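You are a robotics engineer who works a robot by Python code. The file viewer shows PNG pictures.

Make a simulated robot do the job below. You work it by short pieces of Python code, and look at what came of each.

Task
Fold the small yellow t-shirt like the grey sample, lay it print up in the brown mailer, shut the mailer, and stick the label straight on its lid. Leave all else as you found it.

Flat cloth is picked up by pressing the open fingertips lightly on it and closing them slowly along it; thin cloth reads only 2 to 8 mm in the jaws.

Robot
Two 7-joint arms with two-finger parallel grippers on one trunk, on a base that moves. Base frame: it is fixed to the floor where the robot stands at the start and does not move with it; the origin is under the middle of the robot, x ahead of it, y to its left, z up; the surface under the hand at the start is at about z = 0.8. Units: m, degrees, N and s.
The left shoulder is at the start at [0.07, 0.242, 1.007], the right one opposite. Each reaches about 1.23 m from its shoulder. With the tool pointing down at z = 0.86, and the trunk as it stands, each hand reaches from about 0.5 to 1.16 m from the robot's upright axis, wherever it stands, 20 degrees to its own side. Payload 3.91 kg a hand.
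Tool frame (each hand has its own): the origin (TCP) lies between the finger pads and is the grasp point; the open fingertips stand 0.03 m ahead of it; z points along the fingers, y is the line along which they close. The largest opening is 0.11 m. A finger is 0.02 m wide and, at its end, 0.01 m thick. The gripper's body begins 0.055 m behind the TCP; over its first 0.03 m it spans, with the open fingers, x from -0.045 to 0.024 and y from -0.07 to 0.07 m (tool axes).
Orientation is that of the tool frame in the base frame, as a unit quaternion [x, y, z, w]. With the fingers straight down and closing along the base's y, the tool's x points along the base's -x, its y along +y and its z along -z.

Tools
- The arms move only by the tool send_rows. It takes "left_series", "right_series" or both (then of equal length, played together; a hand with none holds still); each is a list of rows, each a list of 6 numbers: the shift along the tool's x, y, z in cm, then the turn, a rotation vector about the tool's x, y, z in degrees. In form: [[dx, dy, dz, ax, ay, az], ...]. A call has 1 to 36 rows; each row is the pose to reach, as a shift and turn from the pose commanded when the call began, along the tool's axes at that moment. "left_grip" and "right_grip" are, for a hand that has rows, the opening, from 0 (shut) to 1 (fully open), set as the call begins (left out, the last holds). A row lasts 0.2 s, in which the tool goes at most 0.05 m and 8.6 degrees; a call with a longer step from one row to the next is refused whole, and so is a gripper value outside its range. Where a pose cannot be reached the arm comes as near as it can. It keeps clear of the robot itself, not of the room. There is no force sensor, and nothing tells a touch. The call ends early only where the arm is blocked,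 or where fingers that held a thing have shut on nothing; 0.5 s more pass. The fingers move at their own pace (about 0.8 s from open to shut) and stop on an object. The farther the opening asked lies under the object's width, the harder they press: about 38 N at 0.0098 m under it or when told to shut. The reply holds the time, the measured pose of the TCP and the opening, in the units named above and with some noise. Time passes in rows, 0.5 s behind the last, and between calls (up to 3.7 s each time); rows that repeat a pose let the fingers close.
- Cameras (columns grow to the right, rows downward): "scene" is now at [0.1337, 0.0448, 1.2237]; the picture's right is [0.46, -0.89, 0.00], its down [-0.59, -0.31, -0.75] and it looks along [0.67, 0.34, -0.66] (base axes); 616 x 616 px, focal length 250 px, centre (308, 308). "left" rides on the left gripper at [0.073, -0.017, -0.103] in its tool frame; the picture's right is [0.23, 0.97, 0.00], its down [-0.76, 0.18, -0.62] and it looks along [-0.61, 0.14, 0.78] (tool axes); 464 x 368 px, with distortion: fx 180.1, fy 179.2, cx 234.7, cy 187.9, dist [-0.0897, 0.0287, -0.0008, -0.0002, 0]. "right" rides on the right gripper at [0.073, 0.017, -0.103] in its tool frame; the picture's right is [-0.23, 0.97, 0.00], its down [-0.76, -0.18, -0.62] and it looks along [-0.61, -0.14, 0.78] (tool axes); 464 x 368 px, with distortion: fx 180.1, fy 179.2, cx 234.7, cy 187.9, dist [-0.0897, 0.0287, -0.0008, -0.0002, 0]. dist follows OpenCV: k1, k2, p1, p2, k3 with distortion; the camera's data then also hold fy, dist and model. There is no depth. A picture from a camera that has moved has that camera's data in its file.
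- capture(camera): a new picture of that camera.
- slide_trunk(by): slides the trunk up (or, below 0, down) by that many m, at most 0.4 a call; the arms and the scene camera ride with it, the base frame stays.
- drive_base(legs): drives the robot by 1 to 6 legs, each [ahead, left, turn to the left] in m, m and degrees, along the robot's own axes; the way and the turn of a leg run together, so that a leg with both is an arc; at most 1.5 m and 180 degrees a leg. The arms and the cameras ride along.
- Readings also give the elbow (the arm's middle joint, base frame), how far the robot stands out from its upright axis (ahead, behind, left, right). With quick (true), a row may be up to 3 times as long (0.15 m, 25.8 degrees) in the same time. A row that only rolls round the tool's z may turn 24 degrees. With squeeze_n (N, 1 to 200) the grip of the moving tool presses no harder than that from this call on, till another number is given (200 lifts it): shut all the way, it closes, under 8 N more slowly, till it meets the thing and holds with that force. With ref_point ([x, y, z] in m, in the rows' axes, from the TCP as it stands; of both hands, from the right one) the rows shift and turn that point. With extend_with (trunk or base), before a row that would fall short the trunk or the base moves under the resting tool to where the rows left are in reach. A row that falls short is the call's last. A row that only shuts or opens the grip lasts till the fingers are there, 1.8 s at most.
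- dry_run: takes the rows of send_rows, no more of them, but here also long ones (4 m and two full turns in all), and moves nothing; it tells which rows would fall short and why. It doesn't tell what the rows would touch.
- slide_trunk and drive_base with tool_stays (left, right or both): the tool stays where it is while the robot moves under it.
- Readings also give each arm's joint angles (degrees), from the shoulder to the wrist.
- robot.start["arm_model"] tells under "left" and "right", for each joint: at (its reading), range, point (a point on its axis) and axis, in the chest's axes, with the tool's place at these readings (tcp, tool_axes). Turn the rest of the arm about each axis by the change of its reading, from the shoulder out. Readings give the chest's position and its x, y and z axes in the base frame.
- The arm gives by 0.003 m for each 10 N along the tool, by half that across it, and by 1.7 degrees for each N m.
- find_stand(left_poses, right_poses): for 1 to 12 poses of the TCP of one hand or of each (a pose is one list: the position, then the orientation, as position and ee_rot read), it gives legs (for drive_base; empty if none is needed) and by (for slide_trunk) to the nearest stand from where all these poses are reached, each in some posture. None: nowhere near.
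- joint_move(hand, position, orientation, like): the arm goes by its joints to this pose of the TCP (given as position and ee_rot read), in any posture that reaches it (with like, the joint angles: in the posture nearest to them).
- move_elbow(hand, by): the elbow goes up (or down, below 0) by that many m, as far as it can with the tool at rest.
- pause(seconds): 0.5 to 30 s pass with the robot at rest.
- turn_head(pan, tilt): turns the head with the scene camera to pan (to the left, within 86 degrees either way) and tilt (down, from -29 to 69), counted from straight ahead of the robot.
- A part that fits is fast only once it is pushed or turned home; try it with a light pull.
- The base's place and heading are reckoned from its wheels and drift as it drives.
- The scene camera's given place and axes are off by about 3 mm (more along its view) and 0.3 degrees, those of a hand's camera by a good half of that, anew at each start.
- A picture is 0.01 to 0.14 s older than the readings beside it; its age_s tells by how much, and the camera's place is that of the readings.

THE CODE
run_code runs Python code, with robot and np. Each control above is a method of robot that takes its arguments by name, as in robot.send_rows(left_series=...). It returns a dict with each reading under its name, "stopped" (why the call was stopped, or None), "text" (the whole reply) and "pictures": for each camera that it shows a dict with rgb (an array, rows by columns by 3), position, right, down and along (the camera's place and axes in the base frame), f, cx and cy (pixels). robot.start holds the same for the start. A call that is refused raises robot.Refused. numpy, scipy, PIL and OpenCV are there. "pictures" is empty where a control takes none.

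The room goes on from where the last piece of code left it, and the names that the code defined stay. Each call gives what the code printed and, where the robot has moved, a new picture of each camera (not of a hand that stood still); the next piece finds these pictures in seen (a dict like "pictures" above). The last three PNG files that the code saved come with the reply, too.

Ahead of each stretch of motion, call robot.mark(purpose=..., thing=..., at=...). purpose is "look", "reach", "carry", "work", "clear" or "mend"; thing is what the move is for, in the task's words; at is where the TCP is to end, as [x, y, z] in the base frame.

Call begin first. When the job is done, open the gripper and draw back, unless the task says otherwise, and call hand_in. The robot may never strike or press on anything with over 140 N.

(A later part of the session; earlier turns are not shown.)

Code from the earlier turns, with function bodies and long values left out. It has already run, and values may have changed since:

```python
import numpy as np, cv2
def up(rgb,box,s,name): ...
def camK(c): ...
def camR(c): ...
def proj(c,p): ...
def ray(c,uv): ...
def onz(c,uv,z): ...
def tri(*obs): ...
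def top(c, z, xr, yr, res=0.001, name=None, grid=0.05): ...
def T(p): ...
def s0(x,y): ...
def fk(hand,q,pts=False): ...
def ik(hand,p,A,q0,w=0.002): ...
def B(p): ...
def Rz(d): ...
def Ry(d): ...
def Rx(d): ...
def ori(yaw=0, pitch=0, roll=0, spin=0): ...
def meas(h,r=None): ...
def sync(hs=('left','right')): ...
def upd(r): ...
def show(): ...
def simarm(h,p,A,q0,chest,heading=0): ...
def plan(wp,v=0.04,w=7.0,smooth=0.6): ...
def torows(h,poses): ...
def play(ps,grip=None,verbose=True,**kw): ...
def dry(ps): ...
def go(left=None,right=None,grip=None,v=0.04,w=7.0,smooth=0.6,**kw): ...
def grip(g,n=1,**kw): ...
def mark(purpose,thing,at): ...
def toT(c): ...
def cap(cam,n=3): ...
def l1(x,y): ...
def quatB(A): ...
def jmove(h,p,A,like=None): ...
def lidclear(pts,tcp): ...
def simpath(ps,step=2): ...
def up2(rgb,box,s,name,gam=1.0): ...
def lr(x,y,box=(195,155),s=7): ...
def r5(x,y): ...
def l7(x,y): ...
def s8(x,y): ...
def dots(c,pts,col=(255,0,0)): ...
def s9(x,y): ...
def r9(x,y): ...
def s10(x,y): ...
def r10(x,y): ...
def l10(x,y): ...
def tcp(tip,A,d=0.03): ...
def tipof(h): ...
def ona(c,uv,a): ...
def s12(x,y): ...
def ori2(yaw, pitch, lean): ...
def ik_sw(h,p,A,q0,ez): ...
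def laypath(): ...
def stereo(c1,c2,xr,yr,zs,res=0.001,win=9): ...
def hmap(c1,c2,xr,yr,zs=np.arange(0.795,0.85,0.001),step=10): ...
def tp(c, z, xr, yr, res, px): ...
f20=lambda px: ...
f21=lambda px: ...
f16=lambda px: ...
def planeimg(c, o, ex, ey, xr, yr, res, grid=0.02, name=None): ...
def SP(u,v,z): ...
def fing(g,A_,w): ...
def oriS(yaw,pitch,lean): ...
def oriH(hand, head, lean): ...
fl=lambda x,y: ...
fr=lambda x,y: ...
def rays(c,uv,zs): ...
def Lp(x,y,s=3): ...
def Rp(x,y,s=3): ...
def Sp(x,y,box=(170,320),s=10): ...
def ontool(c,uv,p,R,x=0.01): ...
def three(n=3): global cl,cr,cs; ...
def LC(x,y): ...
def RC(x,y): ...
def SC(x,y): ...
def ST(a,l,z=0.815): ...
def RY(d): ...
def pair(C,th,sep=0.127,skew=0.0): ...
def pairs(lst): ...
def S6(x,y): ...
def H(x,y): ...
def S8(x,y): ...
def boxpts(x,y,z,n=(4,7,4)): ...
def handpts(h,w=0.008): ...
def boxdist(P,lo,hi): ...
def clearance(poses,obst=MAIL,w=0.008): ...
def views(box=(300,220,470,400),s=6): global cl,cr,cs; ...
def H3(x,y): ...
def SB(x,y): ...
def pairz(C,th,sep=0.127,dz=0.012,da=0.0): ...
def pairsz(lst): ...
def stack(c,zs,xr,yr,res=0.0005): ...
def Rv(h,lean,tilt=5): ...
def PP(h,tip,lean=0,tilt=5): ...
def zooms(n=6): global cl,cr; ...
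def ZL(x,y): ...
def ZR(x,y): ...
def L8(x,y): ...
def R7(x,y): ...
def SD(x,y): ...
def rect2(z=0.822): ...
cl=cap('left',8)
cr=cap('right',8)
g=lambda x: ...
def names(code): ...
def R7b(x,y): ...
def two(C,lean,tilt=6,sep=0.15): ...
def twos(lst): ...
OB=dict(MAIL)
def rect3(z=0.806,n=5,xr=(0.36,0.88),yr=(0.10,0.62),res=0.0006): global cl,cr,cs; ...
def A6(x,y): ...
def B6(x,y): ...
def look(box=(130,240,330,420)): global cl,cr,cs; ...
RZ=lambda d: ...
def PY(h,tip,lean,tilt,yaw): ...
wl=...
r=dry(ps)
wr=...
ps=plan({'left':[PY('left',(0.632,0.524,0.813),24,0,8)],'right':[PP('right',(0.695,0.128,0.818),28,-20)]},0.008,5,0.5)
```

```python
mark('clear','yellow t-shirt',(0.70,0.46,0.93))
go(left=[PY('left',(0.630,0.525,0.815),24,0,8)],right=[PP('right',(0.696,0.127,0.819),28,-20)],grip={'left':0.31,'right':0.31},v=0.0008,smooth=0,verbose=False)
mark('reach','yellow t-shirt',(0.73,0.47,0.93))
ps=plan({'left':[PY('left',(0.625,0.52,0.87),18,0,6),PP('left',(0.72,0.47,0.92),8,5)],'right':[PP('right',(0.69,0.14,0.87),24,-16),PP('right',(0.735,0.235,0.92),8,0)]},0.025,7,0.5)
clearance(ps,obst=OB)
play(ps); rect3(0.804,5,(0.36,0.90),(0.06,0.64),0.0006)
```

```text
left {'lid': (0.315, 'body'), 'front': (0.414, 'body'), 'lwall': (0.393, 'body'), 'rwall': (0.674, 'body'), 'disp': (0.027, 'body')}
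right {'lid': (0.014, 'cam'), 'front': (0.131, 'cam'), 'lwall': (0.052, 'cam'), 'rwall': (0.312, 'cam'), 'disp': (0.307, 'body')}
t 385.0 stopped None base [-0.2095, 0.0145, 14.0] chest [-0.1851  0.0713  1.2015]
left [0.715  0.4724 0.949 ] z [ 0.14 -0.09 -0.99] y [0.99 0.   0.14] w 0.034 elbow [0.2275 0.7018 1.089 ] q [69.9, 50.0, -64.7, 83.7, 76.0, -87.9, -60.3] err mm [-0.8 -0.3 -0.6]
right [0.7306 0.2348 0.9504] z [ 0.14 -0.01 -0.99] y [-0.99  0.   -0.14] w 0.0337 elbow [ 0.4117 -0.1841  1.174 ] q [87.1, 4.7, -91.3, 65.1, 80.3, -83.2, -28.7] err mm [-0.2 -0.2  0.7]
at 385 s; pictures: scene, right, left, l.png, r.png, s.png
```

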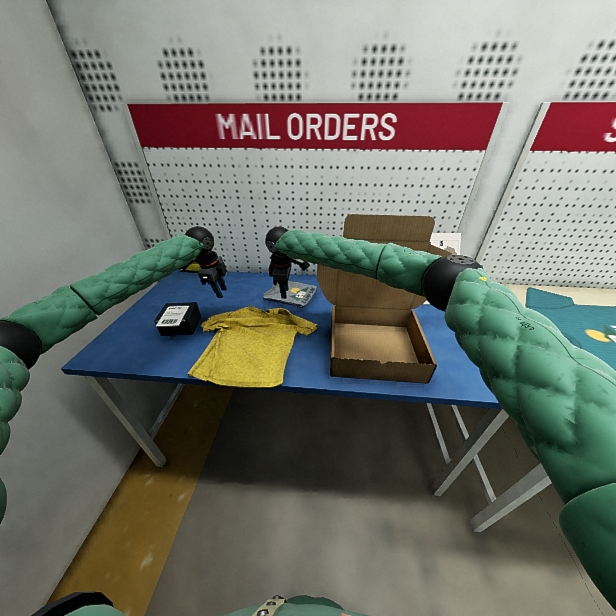

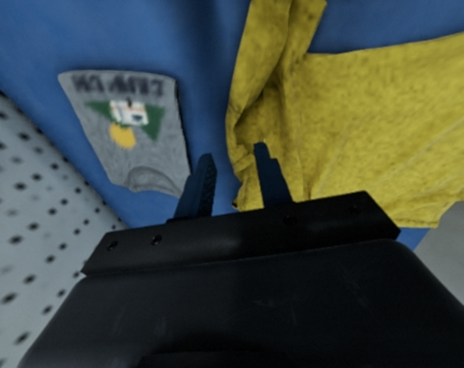

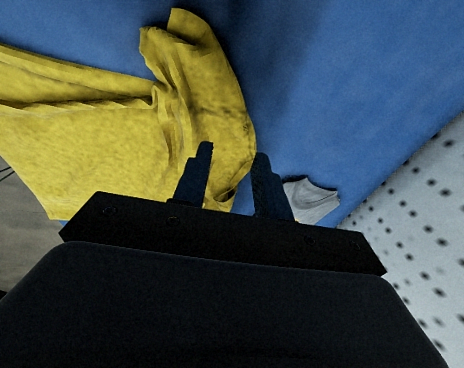

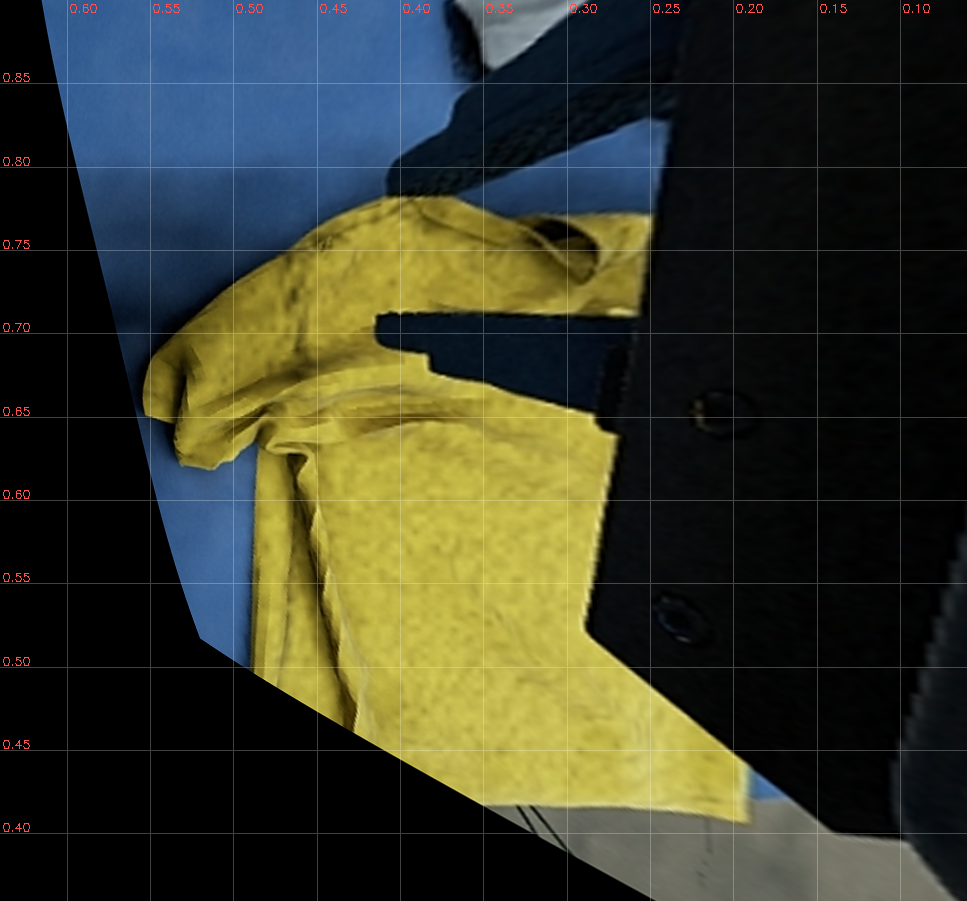

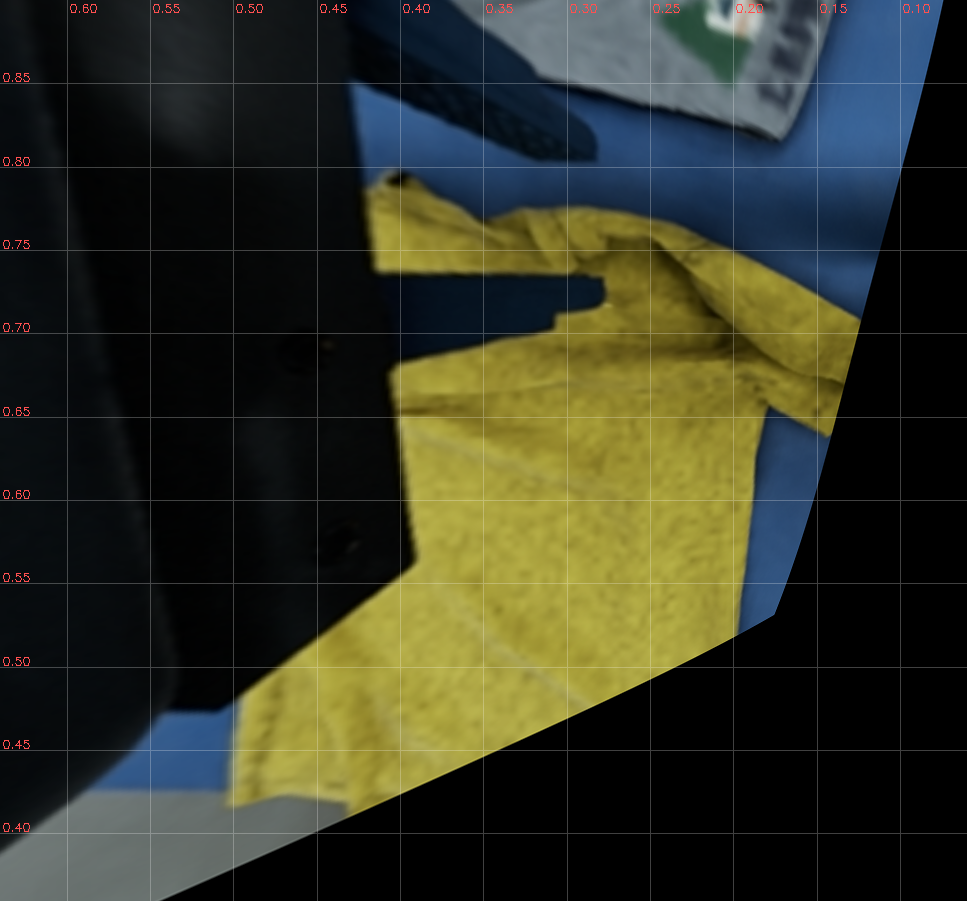

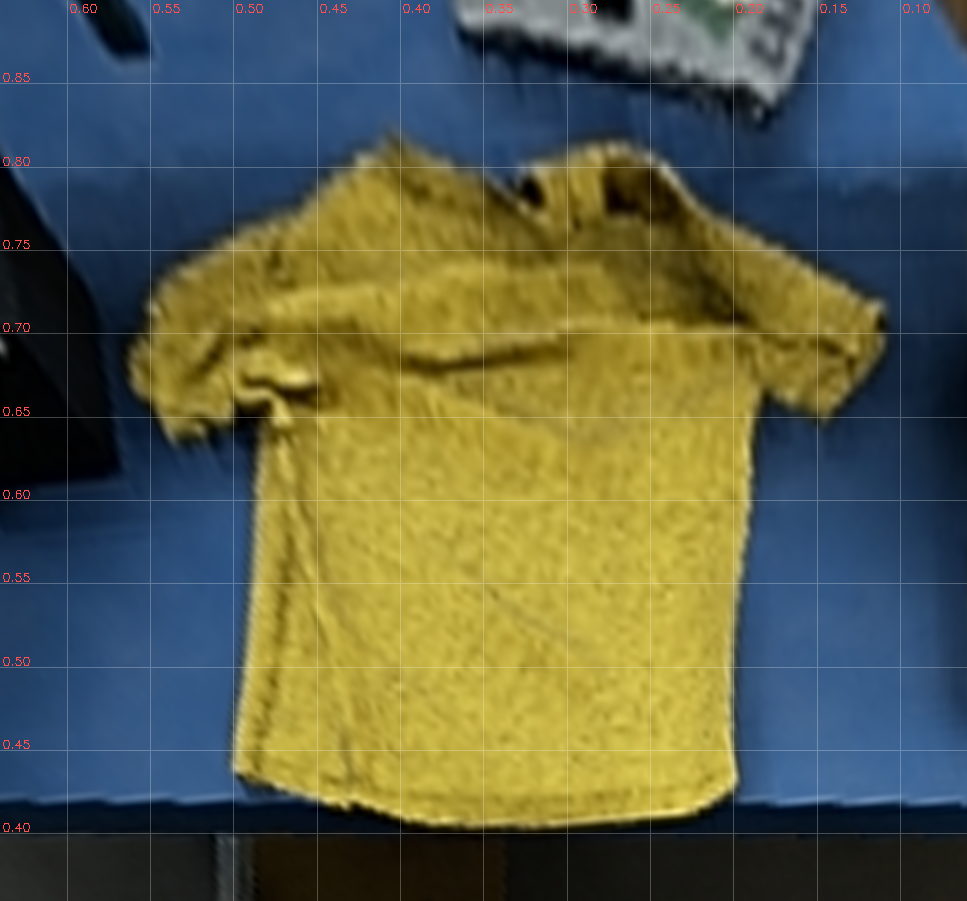

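```python
up2(cr['rgb'],(180,0,380,230),5,'r.png',0.65); up2(cl['rgb'],(100,0,300,230),5,'l.png',0.7); cs=cap('scene',8); up2(cs['rgb'],(190,290,330,350),10,'s.png',0.8)
```

```text
at 385 s; pictures: r.png, l.png, s.png
```

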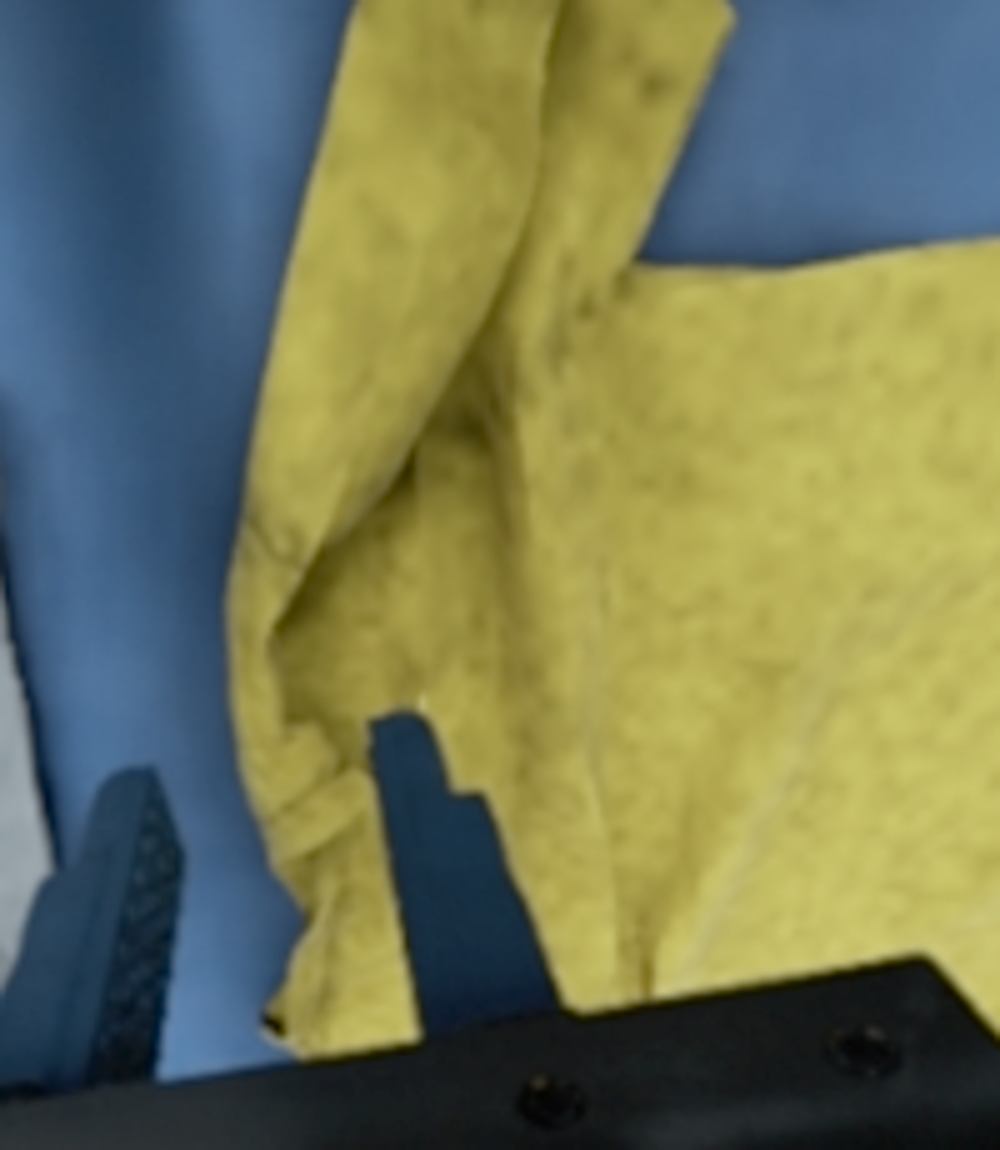

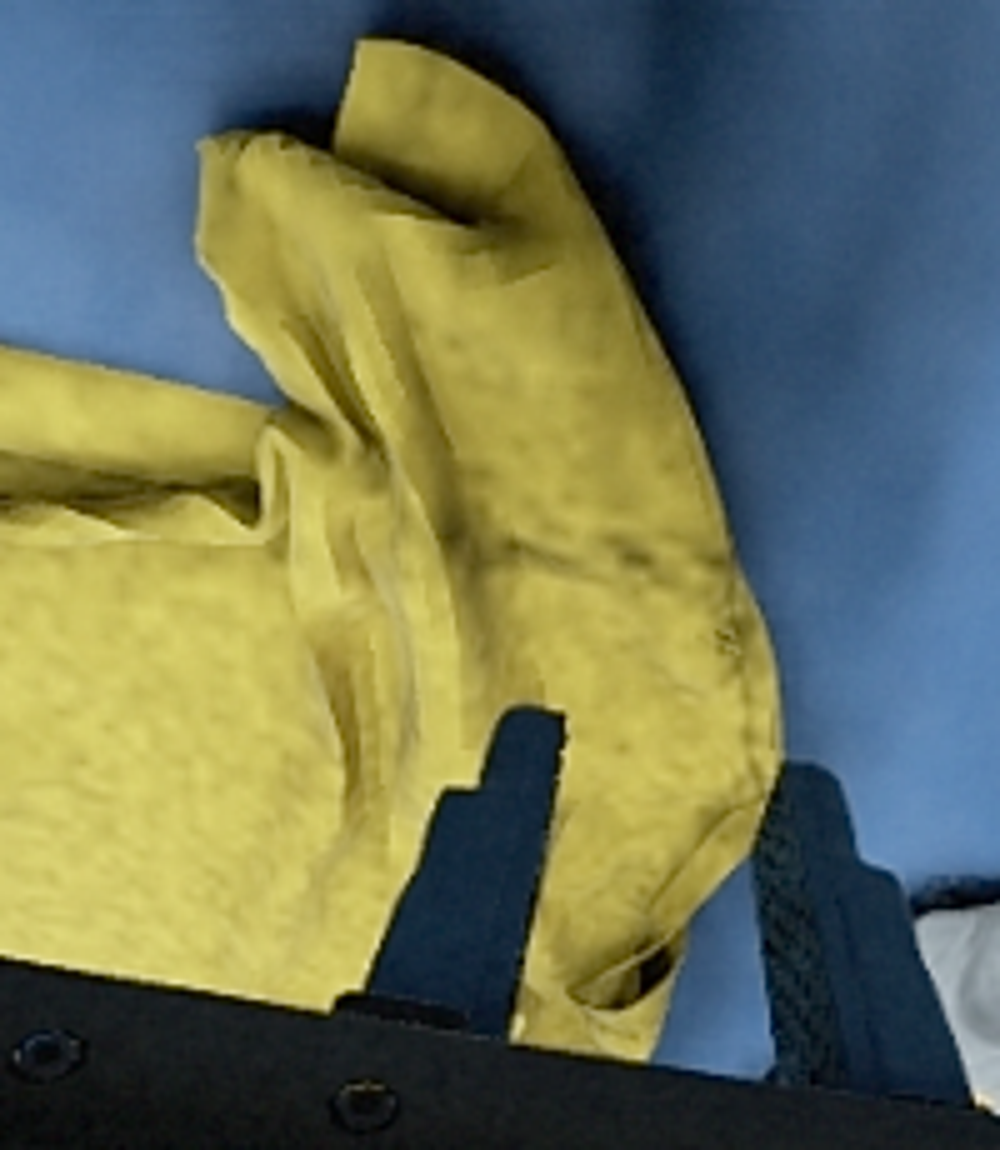

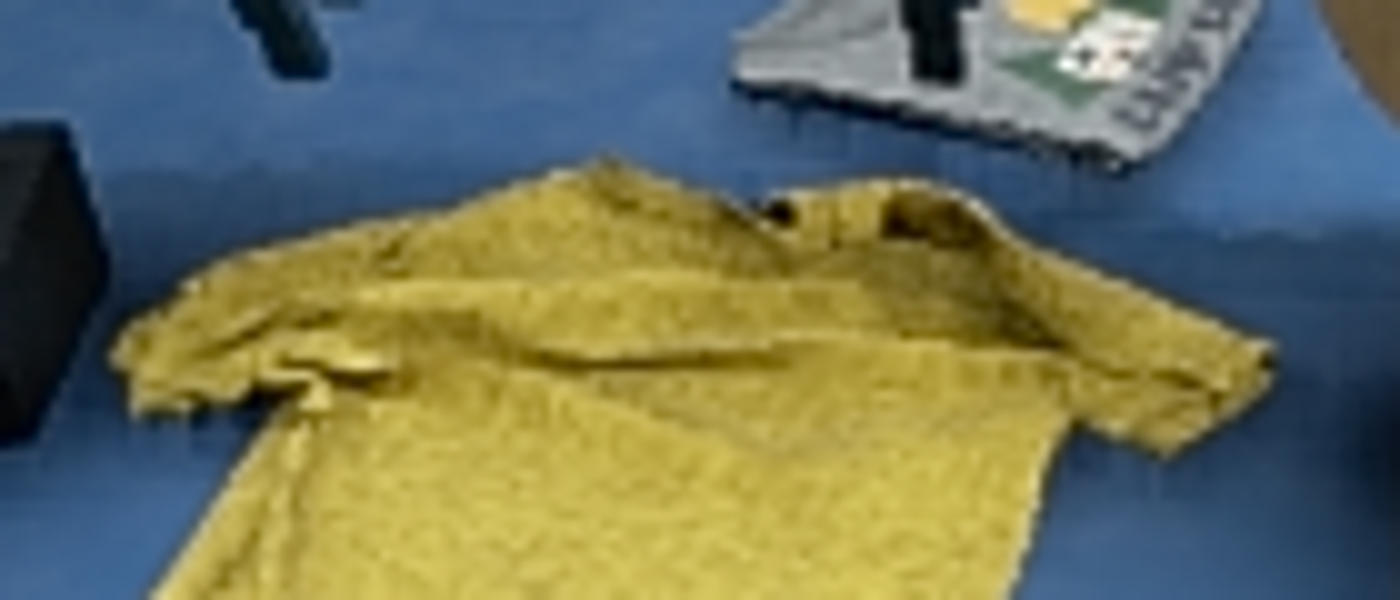

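```python
R5=lambda x,y:Sp(x,y,(180,0),5); L5=lambda x,y:Sp(x,y,(100,0),5); S10=lambda x,y:Sp(x,y,(190,290),10)
for a,b in [((275,635),(935,188)),((285,725),(890,200)),((320,550),(975,208)),((360,775),(860,235))]:
    print(tri((cr,R5(*a)),(cs,S10(*b))))
for a,b in [((725,575),(440,212)),((778,720),(560,175)),((755,850),(610,158)),((358,42),(112,352))]:
    print(tri((cl,L5(*a)),(cs,S10(*b))))
```

```text
(array([0.74568841, 0.24004836, 0.84751406]), [0.006742242653507023, 0.006742242653506977])
(array([0.75092115, 0.26357955, 0.83756265]), [0.002843290602670282, 0.0028432906026703095])
(array([0.73014099, 0.22157462, 0.85112825]), [0.00642332418318175, 0.006423324183181668])
(array([0.73351391, 0.27698364, 0.83523185]), [0.0021848092192862773, 0.0021848092192862764])
(array([0.75079787, 0.46126321, 0.81372173]), [0.007690576538187405, 0.007690576538187549])
(array([0.78040056, 0.4193423 , 0.81222437]), [0.008624363106934445, 0.008624363106934535])
(array([0.77484968, 0.3895682 , 0.83209974]), [0.002774034547683959, 0.0027740345476838717])
(array([0.65374216, 0.55158306, 0.81836478]), [0.001471706863428817, 0.001471706863428892])
at 385 s; pictures: none, as the robot has not moved
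```

```python
mark('reach','yellow t-shirt',(0.757,0.446,0.87))
ps=plan({'left':[PP('left',(0.759,0.443,0.836),0,4)],'right':[PP('right',(0.757,0.25,0.852),3,3)]},0.022,7,0.5)
clearance(ps,obst=OB); simpath(ps)
play(ps,grip={'right':0.36}); zooms()
```

```text
left {'lid': (0.286, 'body'), 'front': (0.415, 'body'), 'lwall': (0.351, 'body'), 'rwall': (0.637, 'body'), 'disp': (0.071, 'cam')}
right {'lid': (0.019, 'cam'), 'front': (0.263, 'cam'), 'lwall': (0.119, 'cam'), 'rwall': (0.385, 'cam'), 'disp': (0.28, 'body')}
left q [ 68.  40. -68.  68.  76. -89. -66.] elbow [0.29 0.63 1.06] lid clear 0.27 ik err 0.0 lmax 0.69
right q [ 81.  -1. -91.  51.  83. -80. -38.] elbow [ 0.41 -0.13  1.12] lid clear -0.002 ik err 0.0 lmax 0.24
t 386.8 stopped None base [-0.2095, 0.0145, 14.0] chest [-0.1845  0.0708  1.2017]
left [0.7582 0.4441 0.8656] z [ 0.   -0.07 -1.  ] y [ 1. -0.  0.] w 0.034 elbow [0.2802 0.6361 1.06  ] q [68.9, 40.8, -67.3, 69.7, 75.2, -90.1, -64.5] err mm [-0.8 -1.  -0.3]
right [0.7561 0.2473 0.8819] z [ 0.05  0.05 -1.  ] y [-1.    0.   -0.05] w 0.0396 elbow [ 0.4066 -0.1426  1.13  ] q [82.3, 0.4, -90.2, 53.5, 83.0, -80.5, -36.5] err mm [ 0.7 -1.1 -0. ]
at 387 s; pictures: scene, right, left, l.png, r.png
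```

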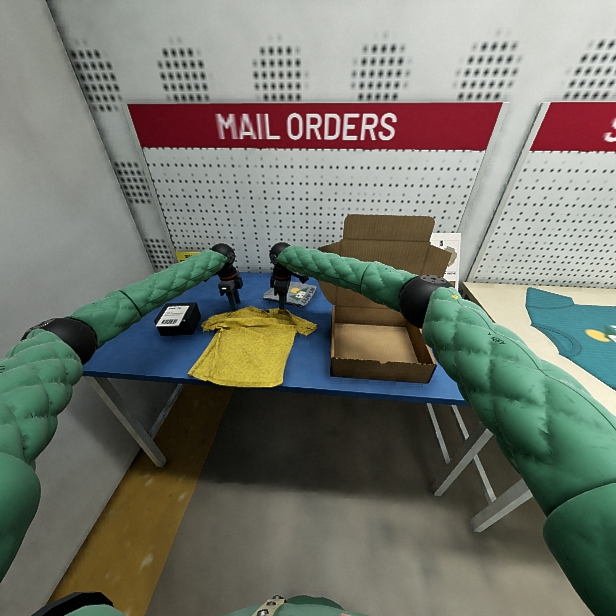

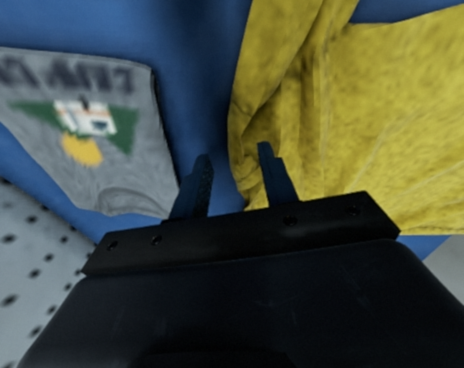

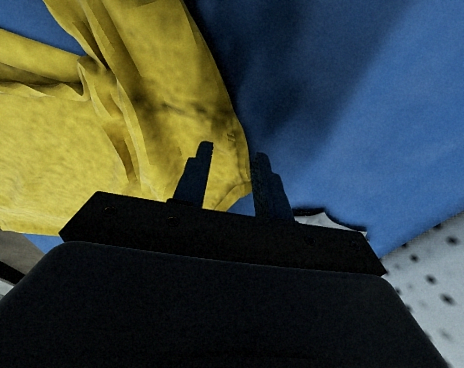

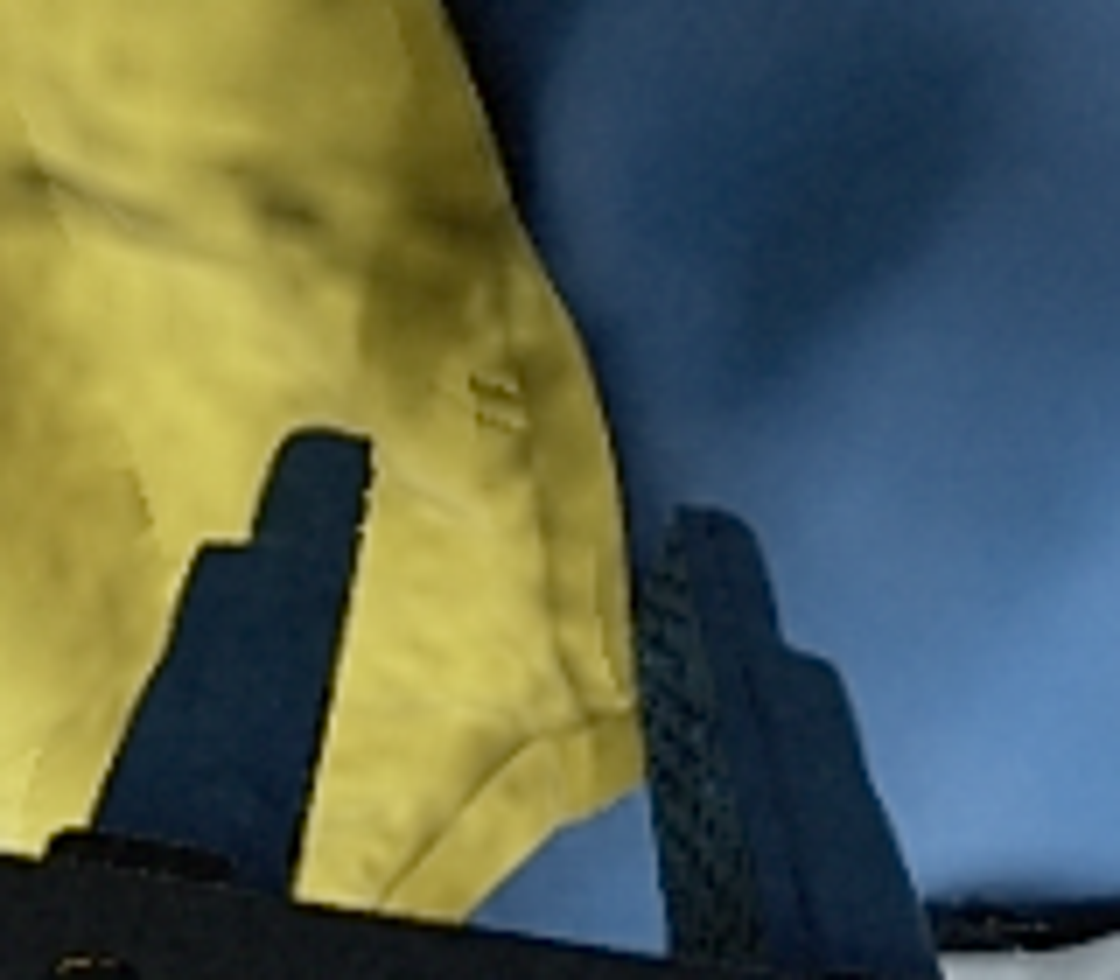

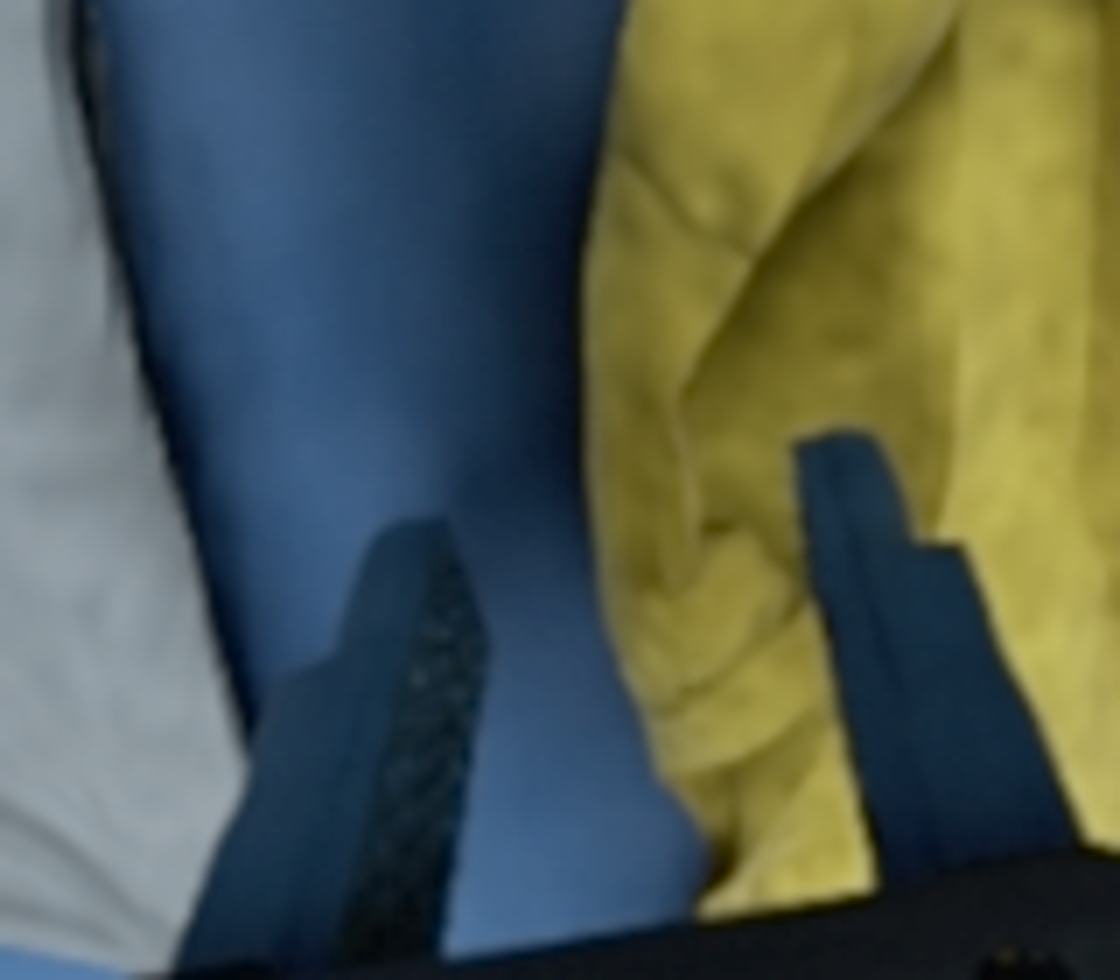

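```python
for z in (0.806,0.815):
    print(z,[np.round(onz(cl,ZL(*p),z),3) for p in [(510,200),(575,320),(620,470),(635,700)]])
for z in (0.82,0.835):
    print(z,'outer',[np.round(onz(cr,ZR(*p),z),3) for p in [(605,150),(585,300),(590,480),(620,660)]])
    print(z,'lip',[np.round(onz(cr,ZR(*p),z),3) for p in [(755,260),(685,400),(695,530),(810,590)]])
```

```text
0.806 [array([0.748, 0.472, 0.806]), array([0.759, 0.459, 0.806]), array([0.771, 0.439, 0.806]), array([0.785, 0.399, 0.806])]
0.815 [array([0.748, 0.475, 0.815]), array([0.758, 0.463, 0.815]), array([0.769, 0.444, 0.815]), array([0.782, 0.406, 0.815])]
0.82 outer [array([0.753, 0.211, 0.82 ]), array([0.761, 0.229, 0.82 ]), array([0.767, 0.255, 0.82 ]), array([0.771, 0.288, 0.82 ])]
0.82 lip [array([0.738, 0.229, 0.82 ]), array([0.751, 0.246, 0.82 ]), array([0.754, 0.267, 0.82 ]), array([0.739, 0.281, 0.82 ])]
0.835 outer [array([0.752, 0.207, 0.835]), array([0.758, 0.223, 0.835]), array([0.764, 0.247, 0.835]), array([0.767, 0.277, 0.835])]
0.835 lip [array([0.738, 0.223, 0.835]), array([0.749, 0.239, 0.835]), array([0.752, 0.257, 0.835]), array([0.738, 0.27 , 0.835])]
at 387 s; pictures: none, as the robot has not moved
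```

```python
mark('reach','yellow t-shirt',(0.753,0.446,0.832))
go(left=[PP('left',(0.761,0.444,0.8016),-1,3)],right=[PP('right',(0.757,0.247,0.816),3,3)],v=0.012,smooth=0.4,verbose=False)
go(left=[PP('left',(0.752,0.444,0.8016),-1,3)],right=[PP('right',(0.756,0.247,0.817),3,3)],grip={'left':0,'right':0},v=0.0016,smooth=0)
zooms()
```

```text
t 389.9 stopped None base [-0.2095, 0.0145, 14.0] chest [-0.1849  0.0709  1.2017]
left [0.7527 0.4452 0.832 ] z [-0.02 -0.06 -1.  ] y [ 1.   -0.   -0.02] w 0.0033 elbow [0.2775 0.6337 1.051 ] q [67.7, 40.5, -69.0, 68.9, 75.1, -88.5, -64.9] err mm [ 0.1 -0.3  0.4]
right [0.7554 0.2444 0.847 ] z [ 0.05  0.05 -1.  ] y [-1.    0.   -0.05] w 0.003 elbow [ 0.4037 -0.1419  1.109 ] q [80.1, 0.2, -90.4, 52.5, 81.5, -78.8, -37.1] err mm [ 0.9 -1.   0.1]
at 390 s; pictures: scene, right, left, l.png, r.png
```

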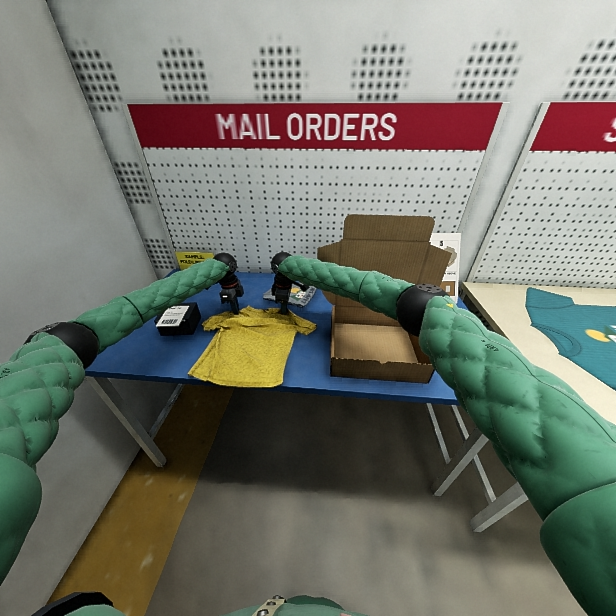

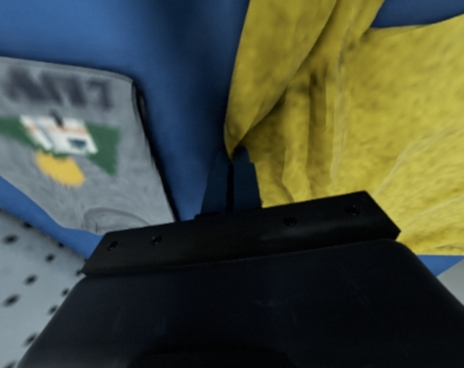

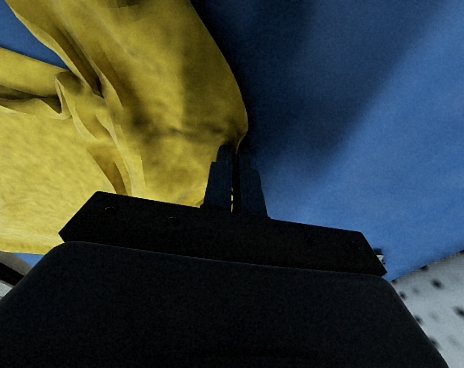

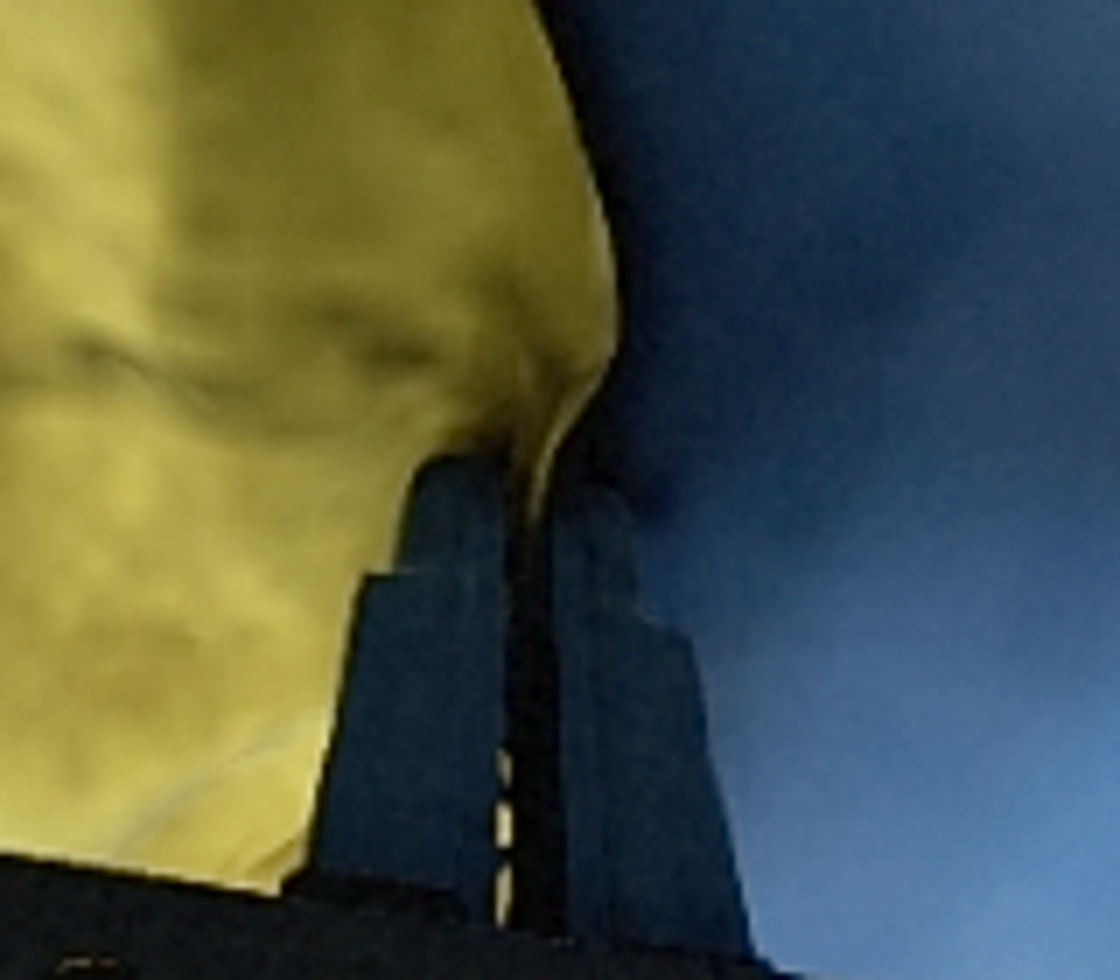

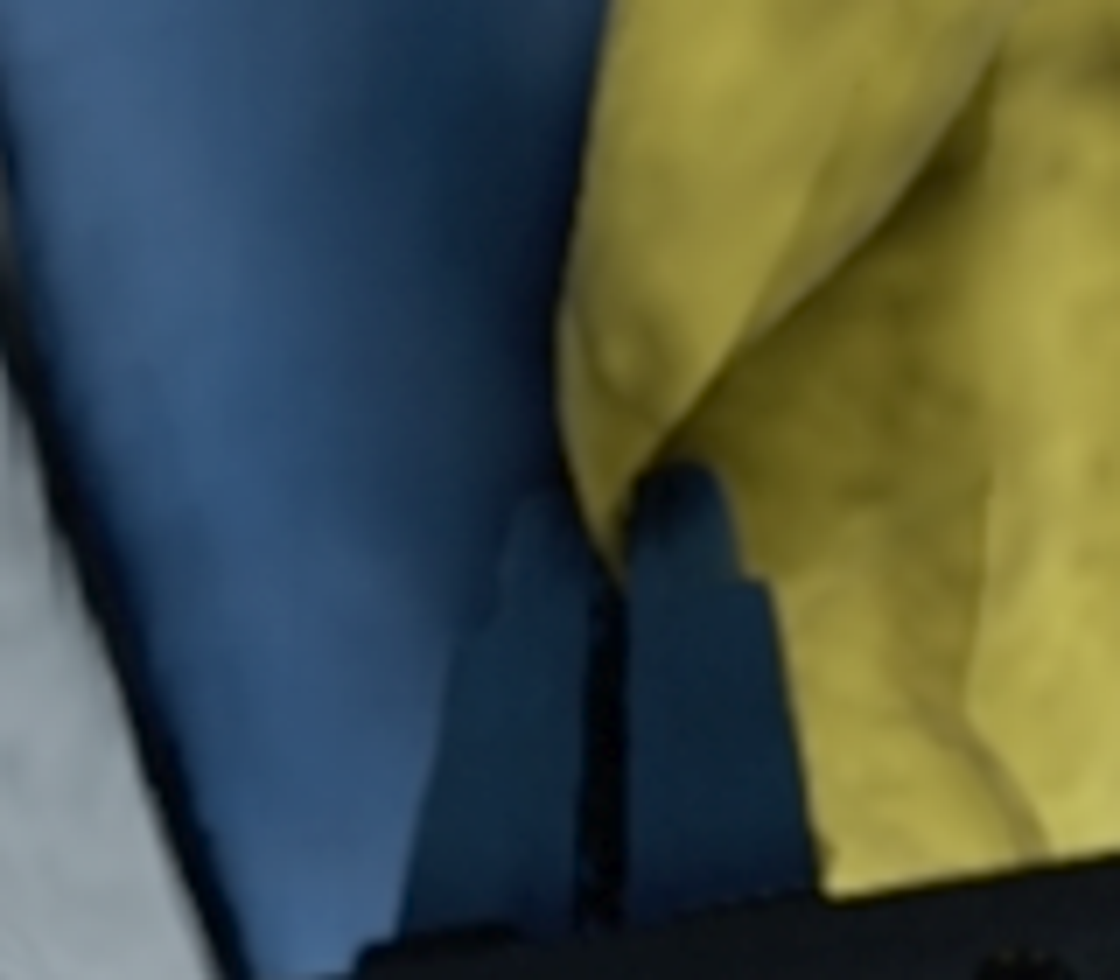

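```python
ps=plan({'left':[PP('left',(0.755,0.452,0.85),0,3),PP('left',(0.778,0.456,0.885),0,3)],'right':[PP('right',(0.757,0.248,0.855),2,2),PP('right',(0.778,0.249,0.885),2,0)]},0.015,7,0.5)
clearance(ps,obst=OB); r=dry(ps); print(r['text'][:200])
mark('work','yellow t-shirt',(0.778,0.457,0.915))
play(ps); look((160,250,360,410))
```

```text
left {'lid': (0.286, 'body'), 'front': (0.411, 'body'), 'lwall': (0.349, 'body'), 'rwall': (0.636, 'body'), 'disp': (0.045, 'cam')}
right {'lid': (0.023, 'cam'), 'front': (0.257, 'cam'), 'lwall': (0.099, 'cam'), 'rwall': (0.378, 'cam'), 'disp': (0.278, 'body')}
dry: 8 rows; every row is in reach
every row is in reach
t 392.1 stopped None base [-0.2095, 0.0145, 14.1] chest [-0.1841  0.0713  1.2014]
left [0.7782 0.4573 0.915 ] z [ 0.   -0.05 -1.  ] y [ 1. -0.  0.] w 0.0036 elbow [0.2928 0.6288 1.086 ] q [72.6, 39.8, -67.1, 66.6, 75.5, -93.3, -66.6] err mm [ 0.2 -0.2  0. ]
right [0.7774 0.2486 0.9158] z [ 0.03 -0.   -1.  ] y [-1.    0.   -0.03] w 0.0026 elbow [ 0.4061 -0.1116  1.151 ] q [84.5, -3.0, -89.7, 46.7, 83.7, -84.8, -40.1] err mm [ 0.5 -0.4  0.8]
at 392 s; pictures: scene, right, left, l.png, r.png, s.png
```

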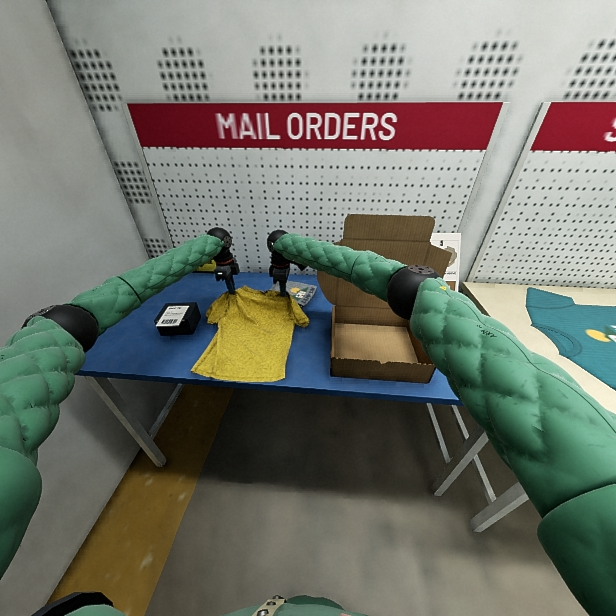

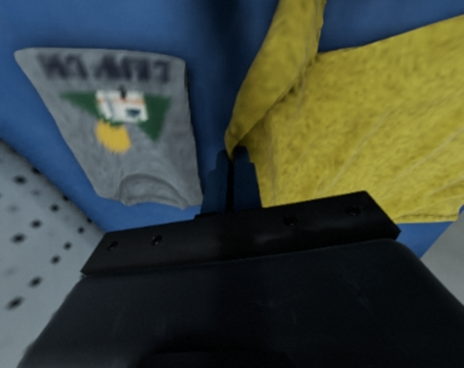

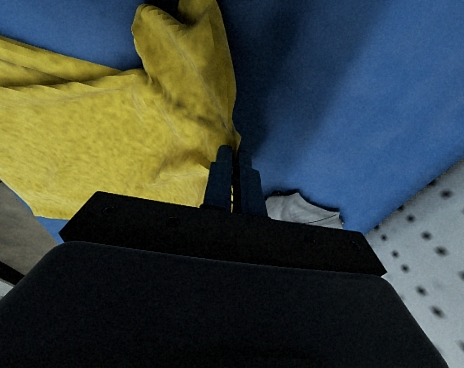

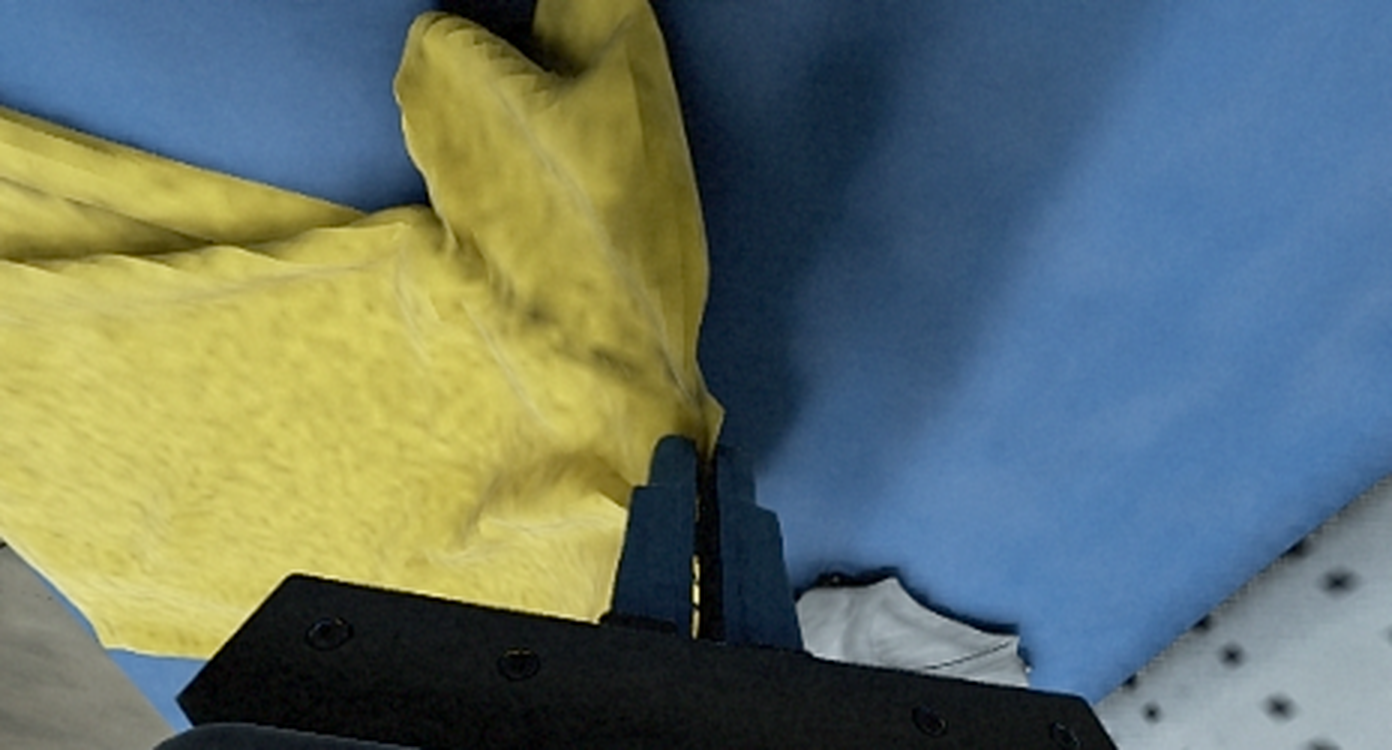

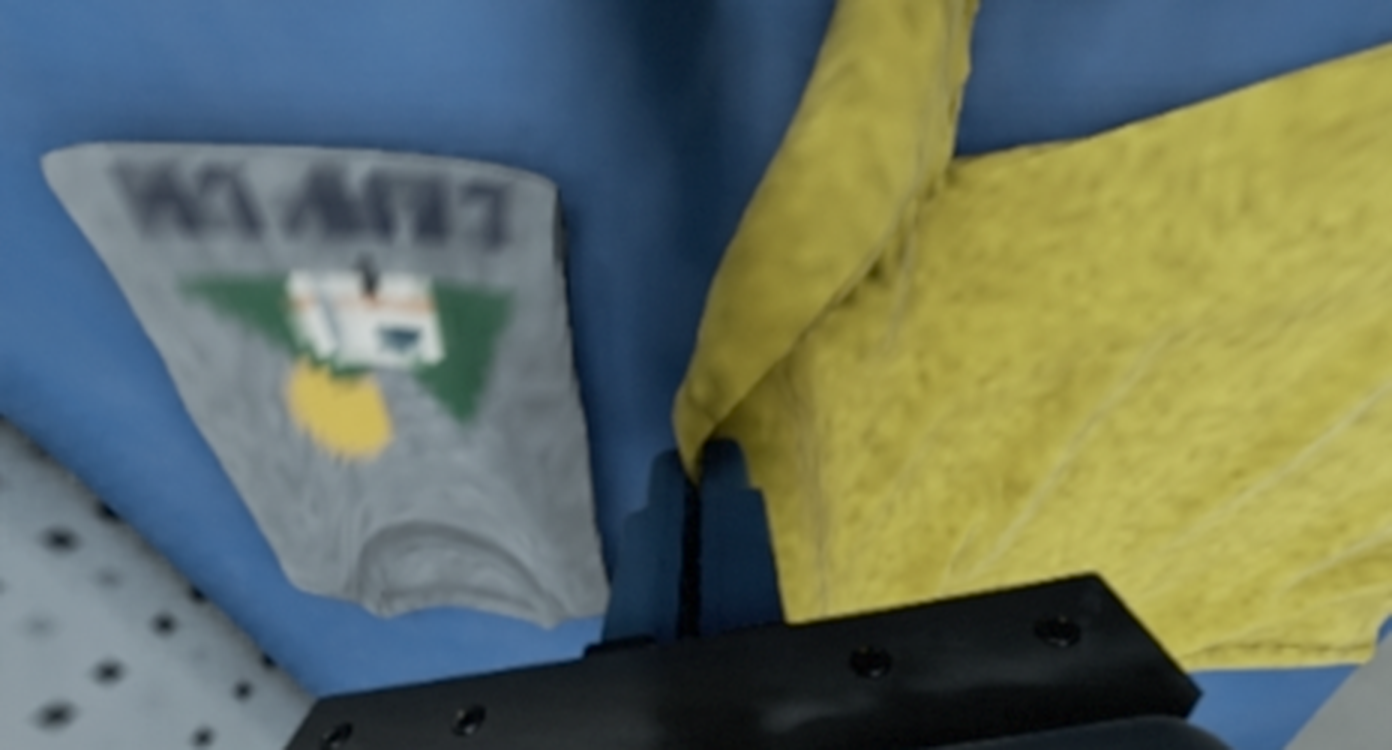

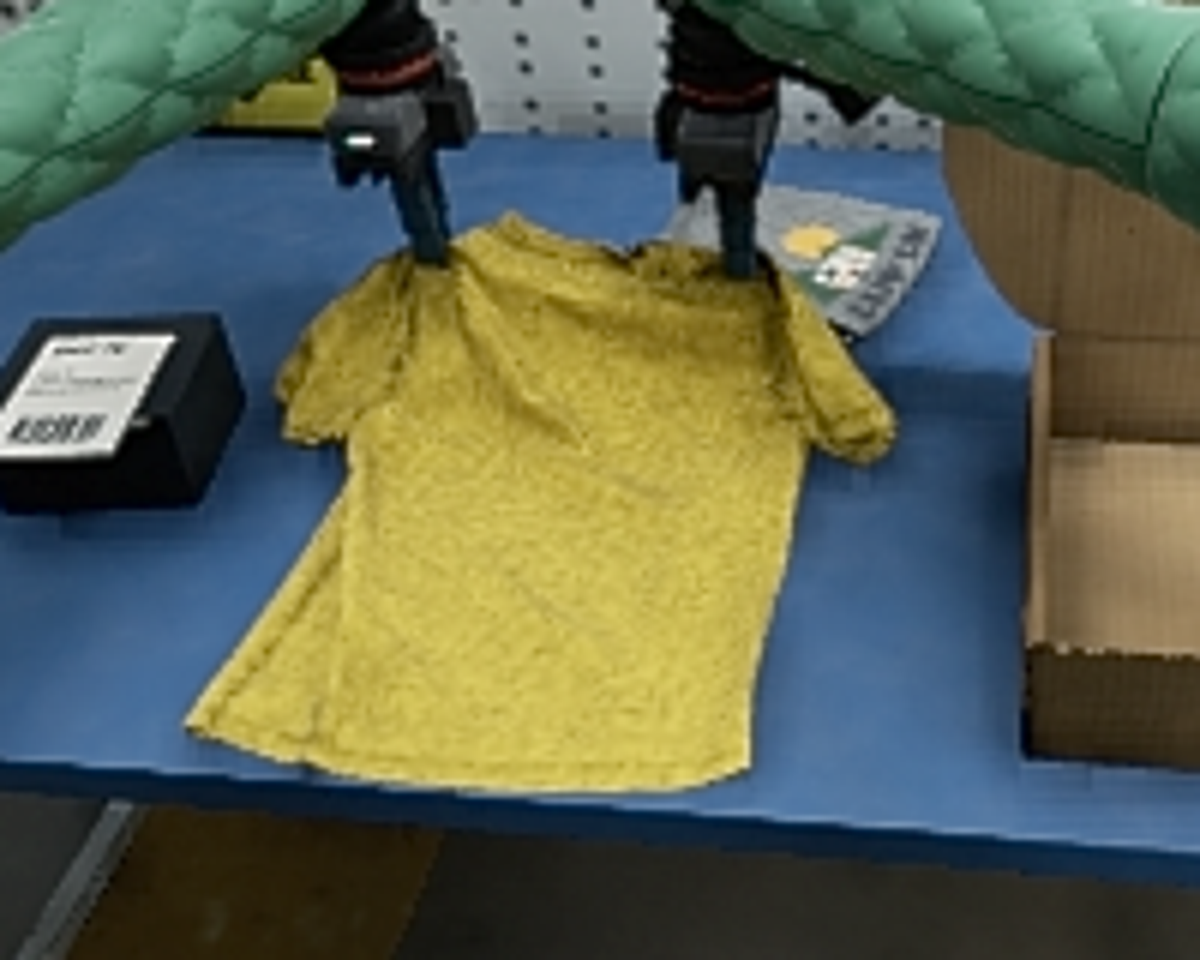

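```python
ps=plan({'left':[PP('left',(0.789,0.457,0.85),0,3),PP('left',(0.796,0.457,0.811),-2,3)],'right':[PP('right',(0.788,0.248,0.85),2,0),PP('right',(0.794,0.248,0.811),0,0)]},0.014,7,0.5)
clearance(ps,obst=OB); r=dry(ps); print(r['text'][:200])
if 'every row' in r['text']:
    mark('work','yellow t-shirt',(0.797,0.458,0.841))
    play(ps,verbose=False)
    mark('clear','yellow t-shirt',(0.76,0.47,0.94))
    go(left=[PP('left',(0.798,0.457,0.813),-2,3)],right=[PP('right',(0.795,0.248,0.813),0,0)],grip={'left':0.2,'right':0.2},v=0.001,smooth=0,verbose=False)
    go(left=[PP('left',(0.80,0.457,0.86),0,3),PP('left',(0.76,0.47,0.93),5,3)],right=[PP('right',(0.796,0.248,0.86),2,0),PP('right',(0.72,0.25,0.93),5,0)],v=0.028,smooth=0.5)
    rect3(0.804,5,(0.36,0.90),(0.06,0.64),0.0006)
```

```text
left {'lid': (0.298, 'body'), 'front': (0.441, 'body'), 'lwall': (0.362, 'body'), 'rwall': (0.649, 'body'), 'disp': (0.059, 'cam')}
right {'lid': (0.032, 'cam'), 'front': (0.298, 'cam'), 'lwall': (0.106, 'cam'), 'rwall': (0.385, 'cam'), 'disp': (0.272, 'body')}
dry: 7 rows; every row is in reach
every row is in reach
t 397.8 stopped None base [-0.2095, 0.0145, 14.1] chest [-0.1847  0.0711  1.2019]
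left [0.7568 0.4713 0.9592] z [ 0.08 -0.05 -1.  ] y [ 1.   -0.    0.08] w 0.0218 elbow [0.2669 0.6652 1.101 ] q [73.5, 44.7, -66.3, 74.5, 75.4, -91.9, -63.8] err mm [-0.6 -0.3 -0.6]
right [0.7175 0.2496 0.9603] z [ 0.09 -0.   -1.  ] y [-1.    0.   -0.09] w 0.0218 elbow [ 0.4117 -0.1717  1.176 ] q [87.1, 3.4, -90.0, 64.3, 82.7, -85.9, -28.9] err mm [ 0.1 -0.4  0.4]
at 398 s; pictures: scene, right, left, l.png, r.png, s.png
```

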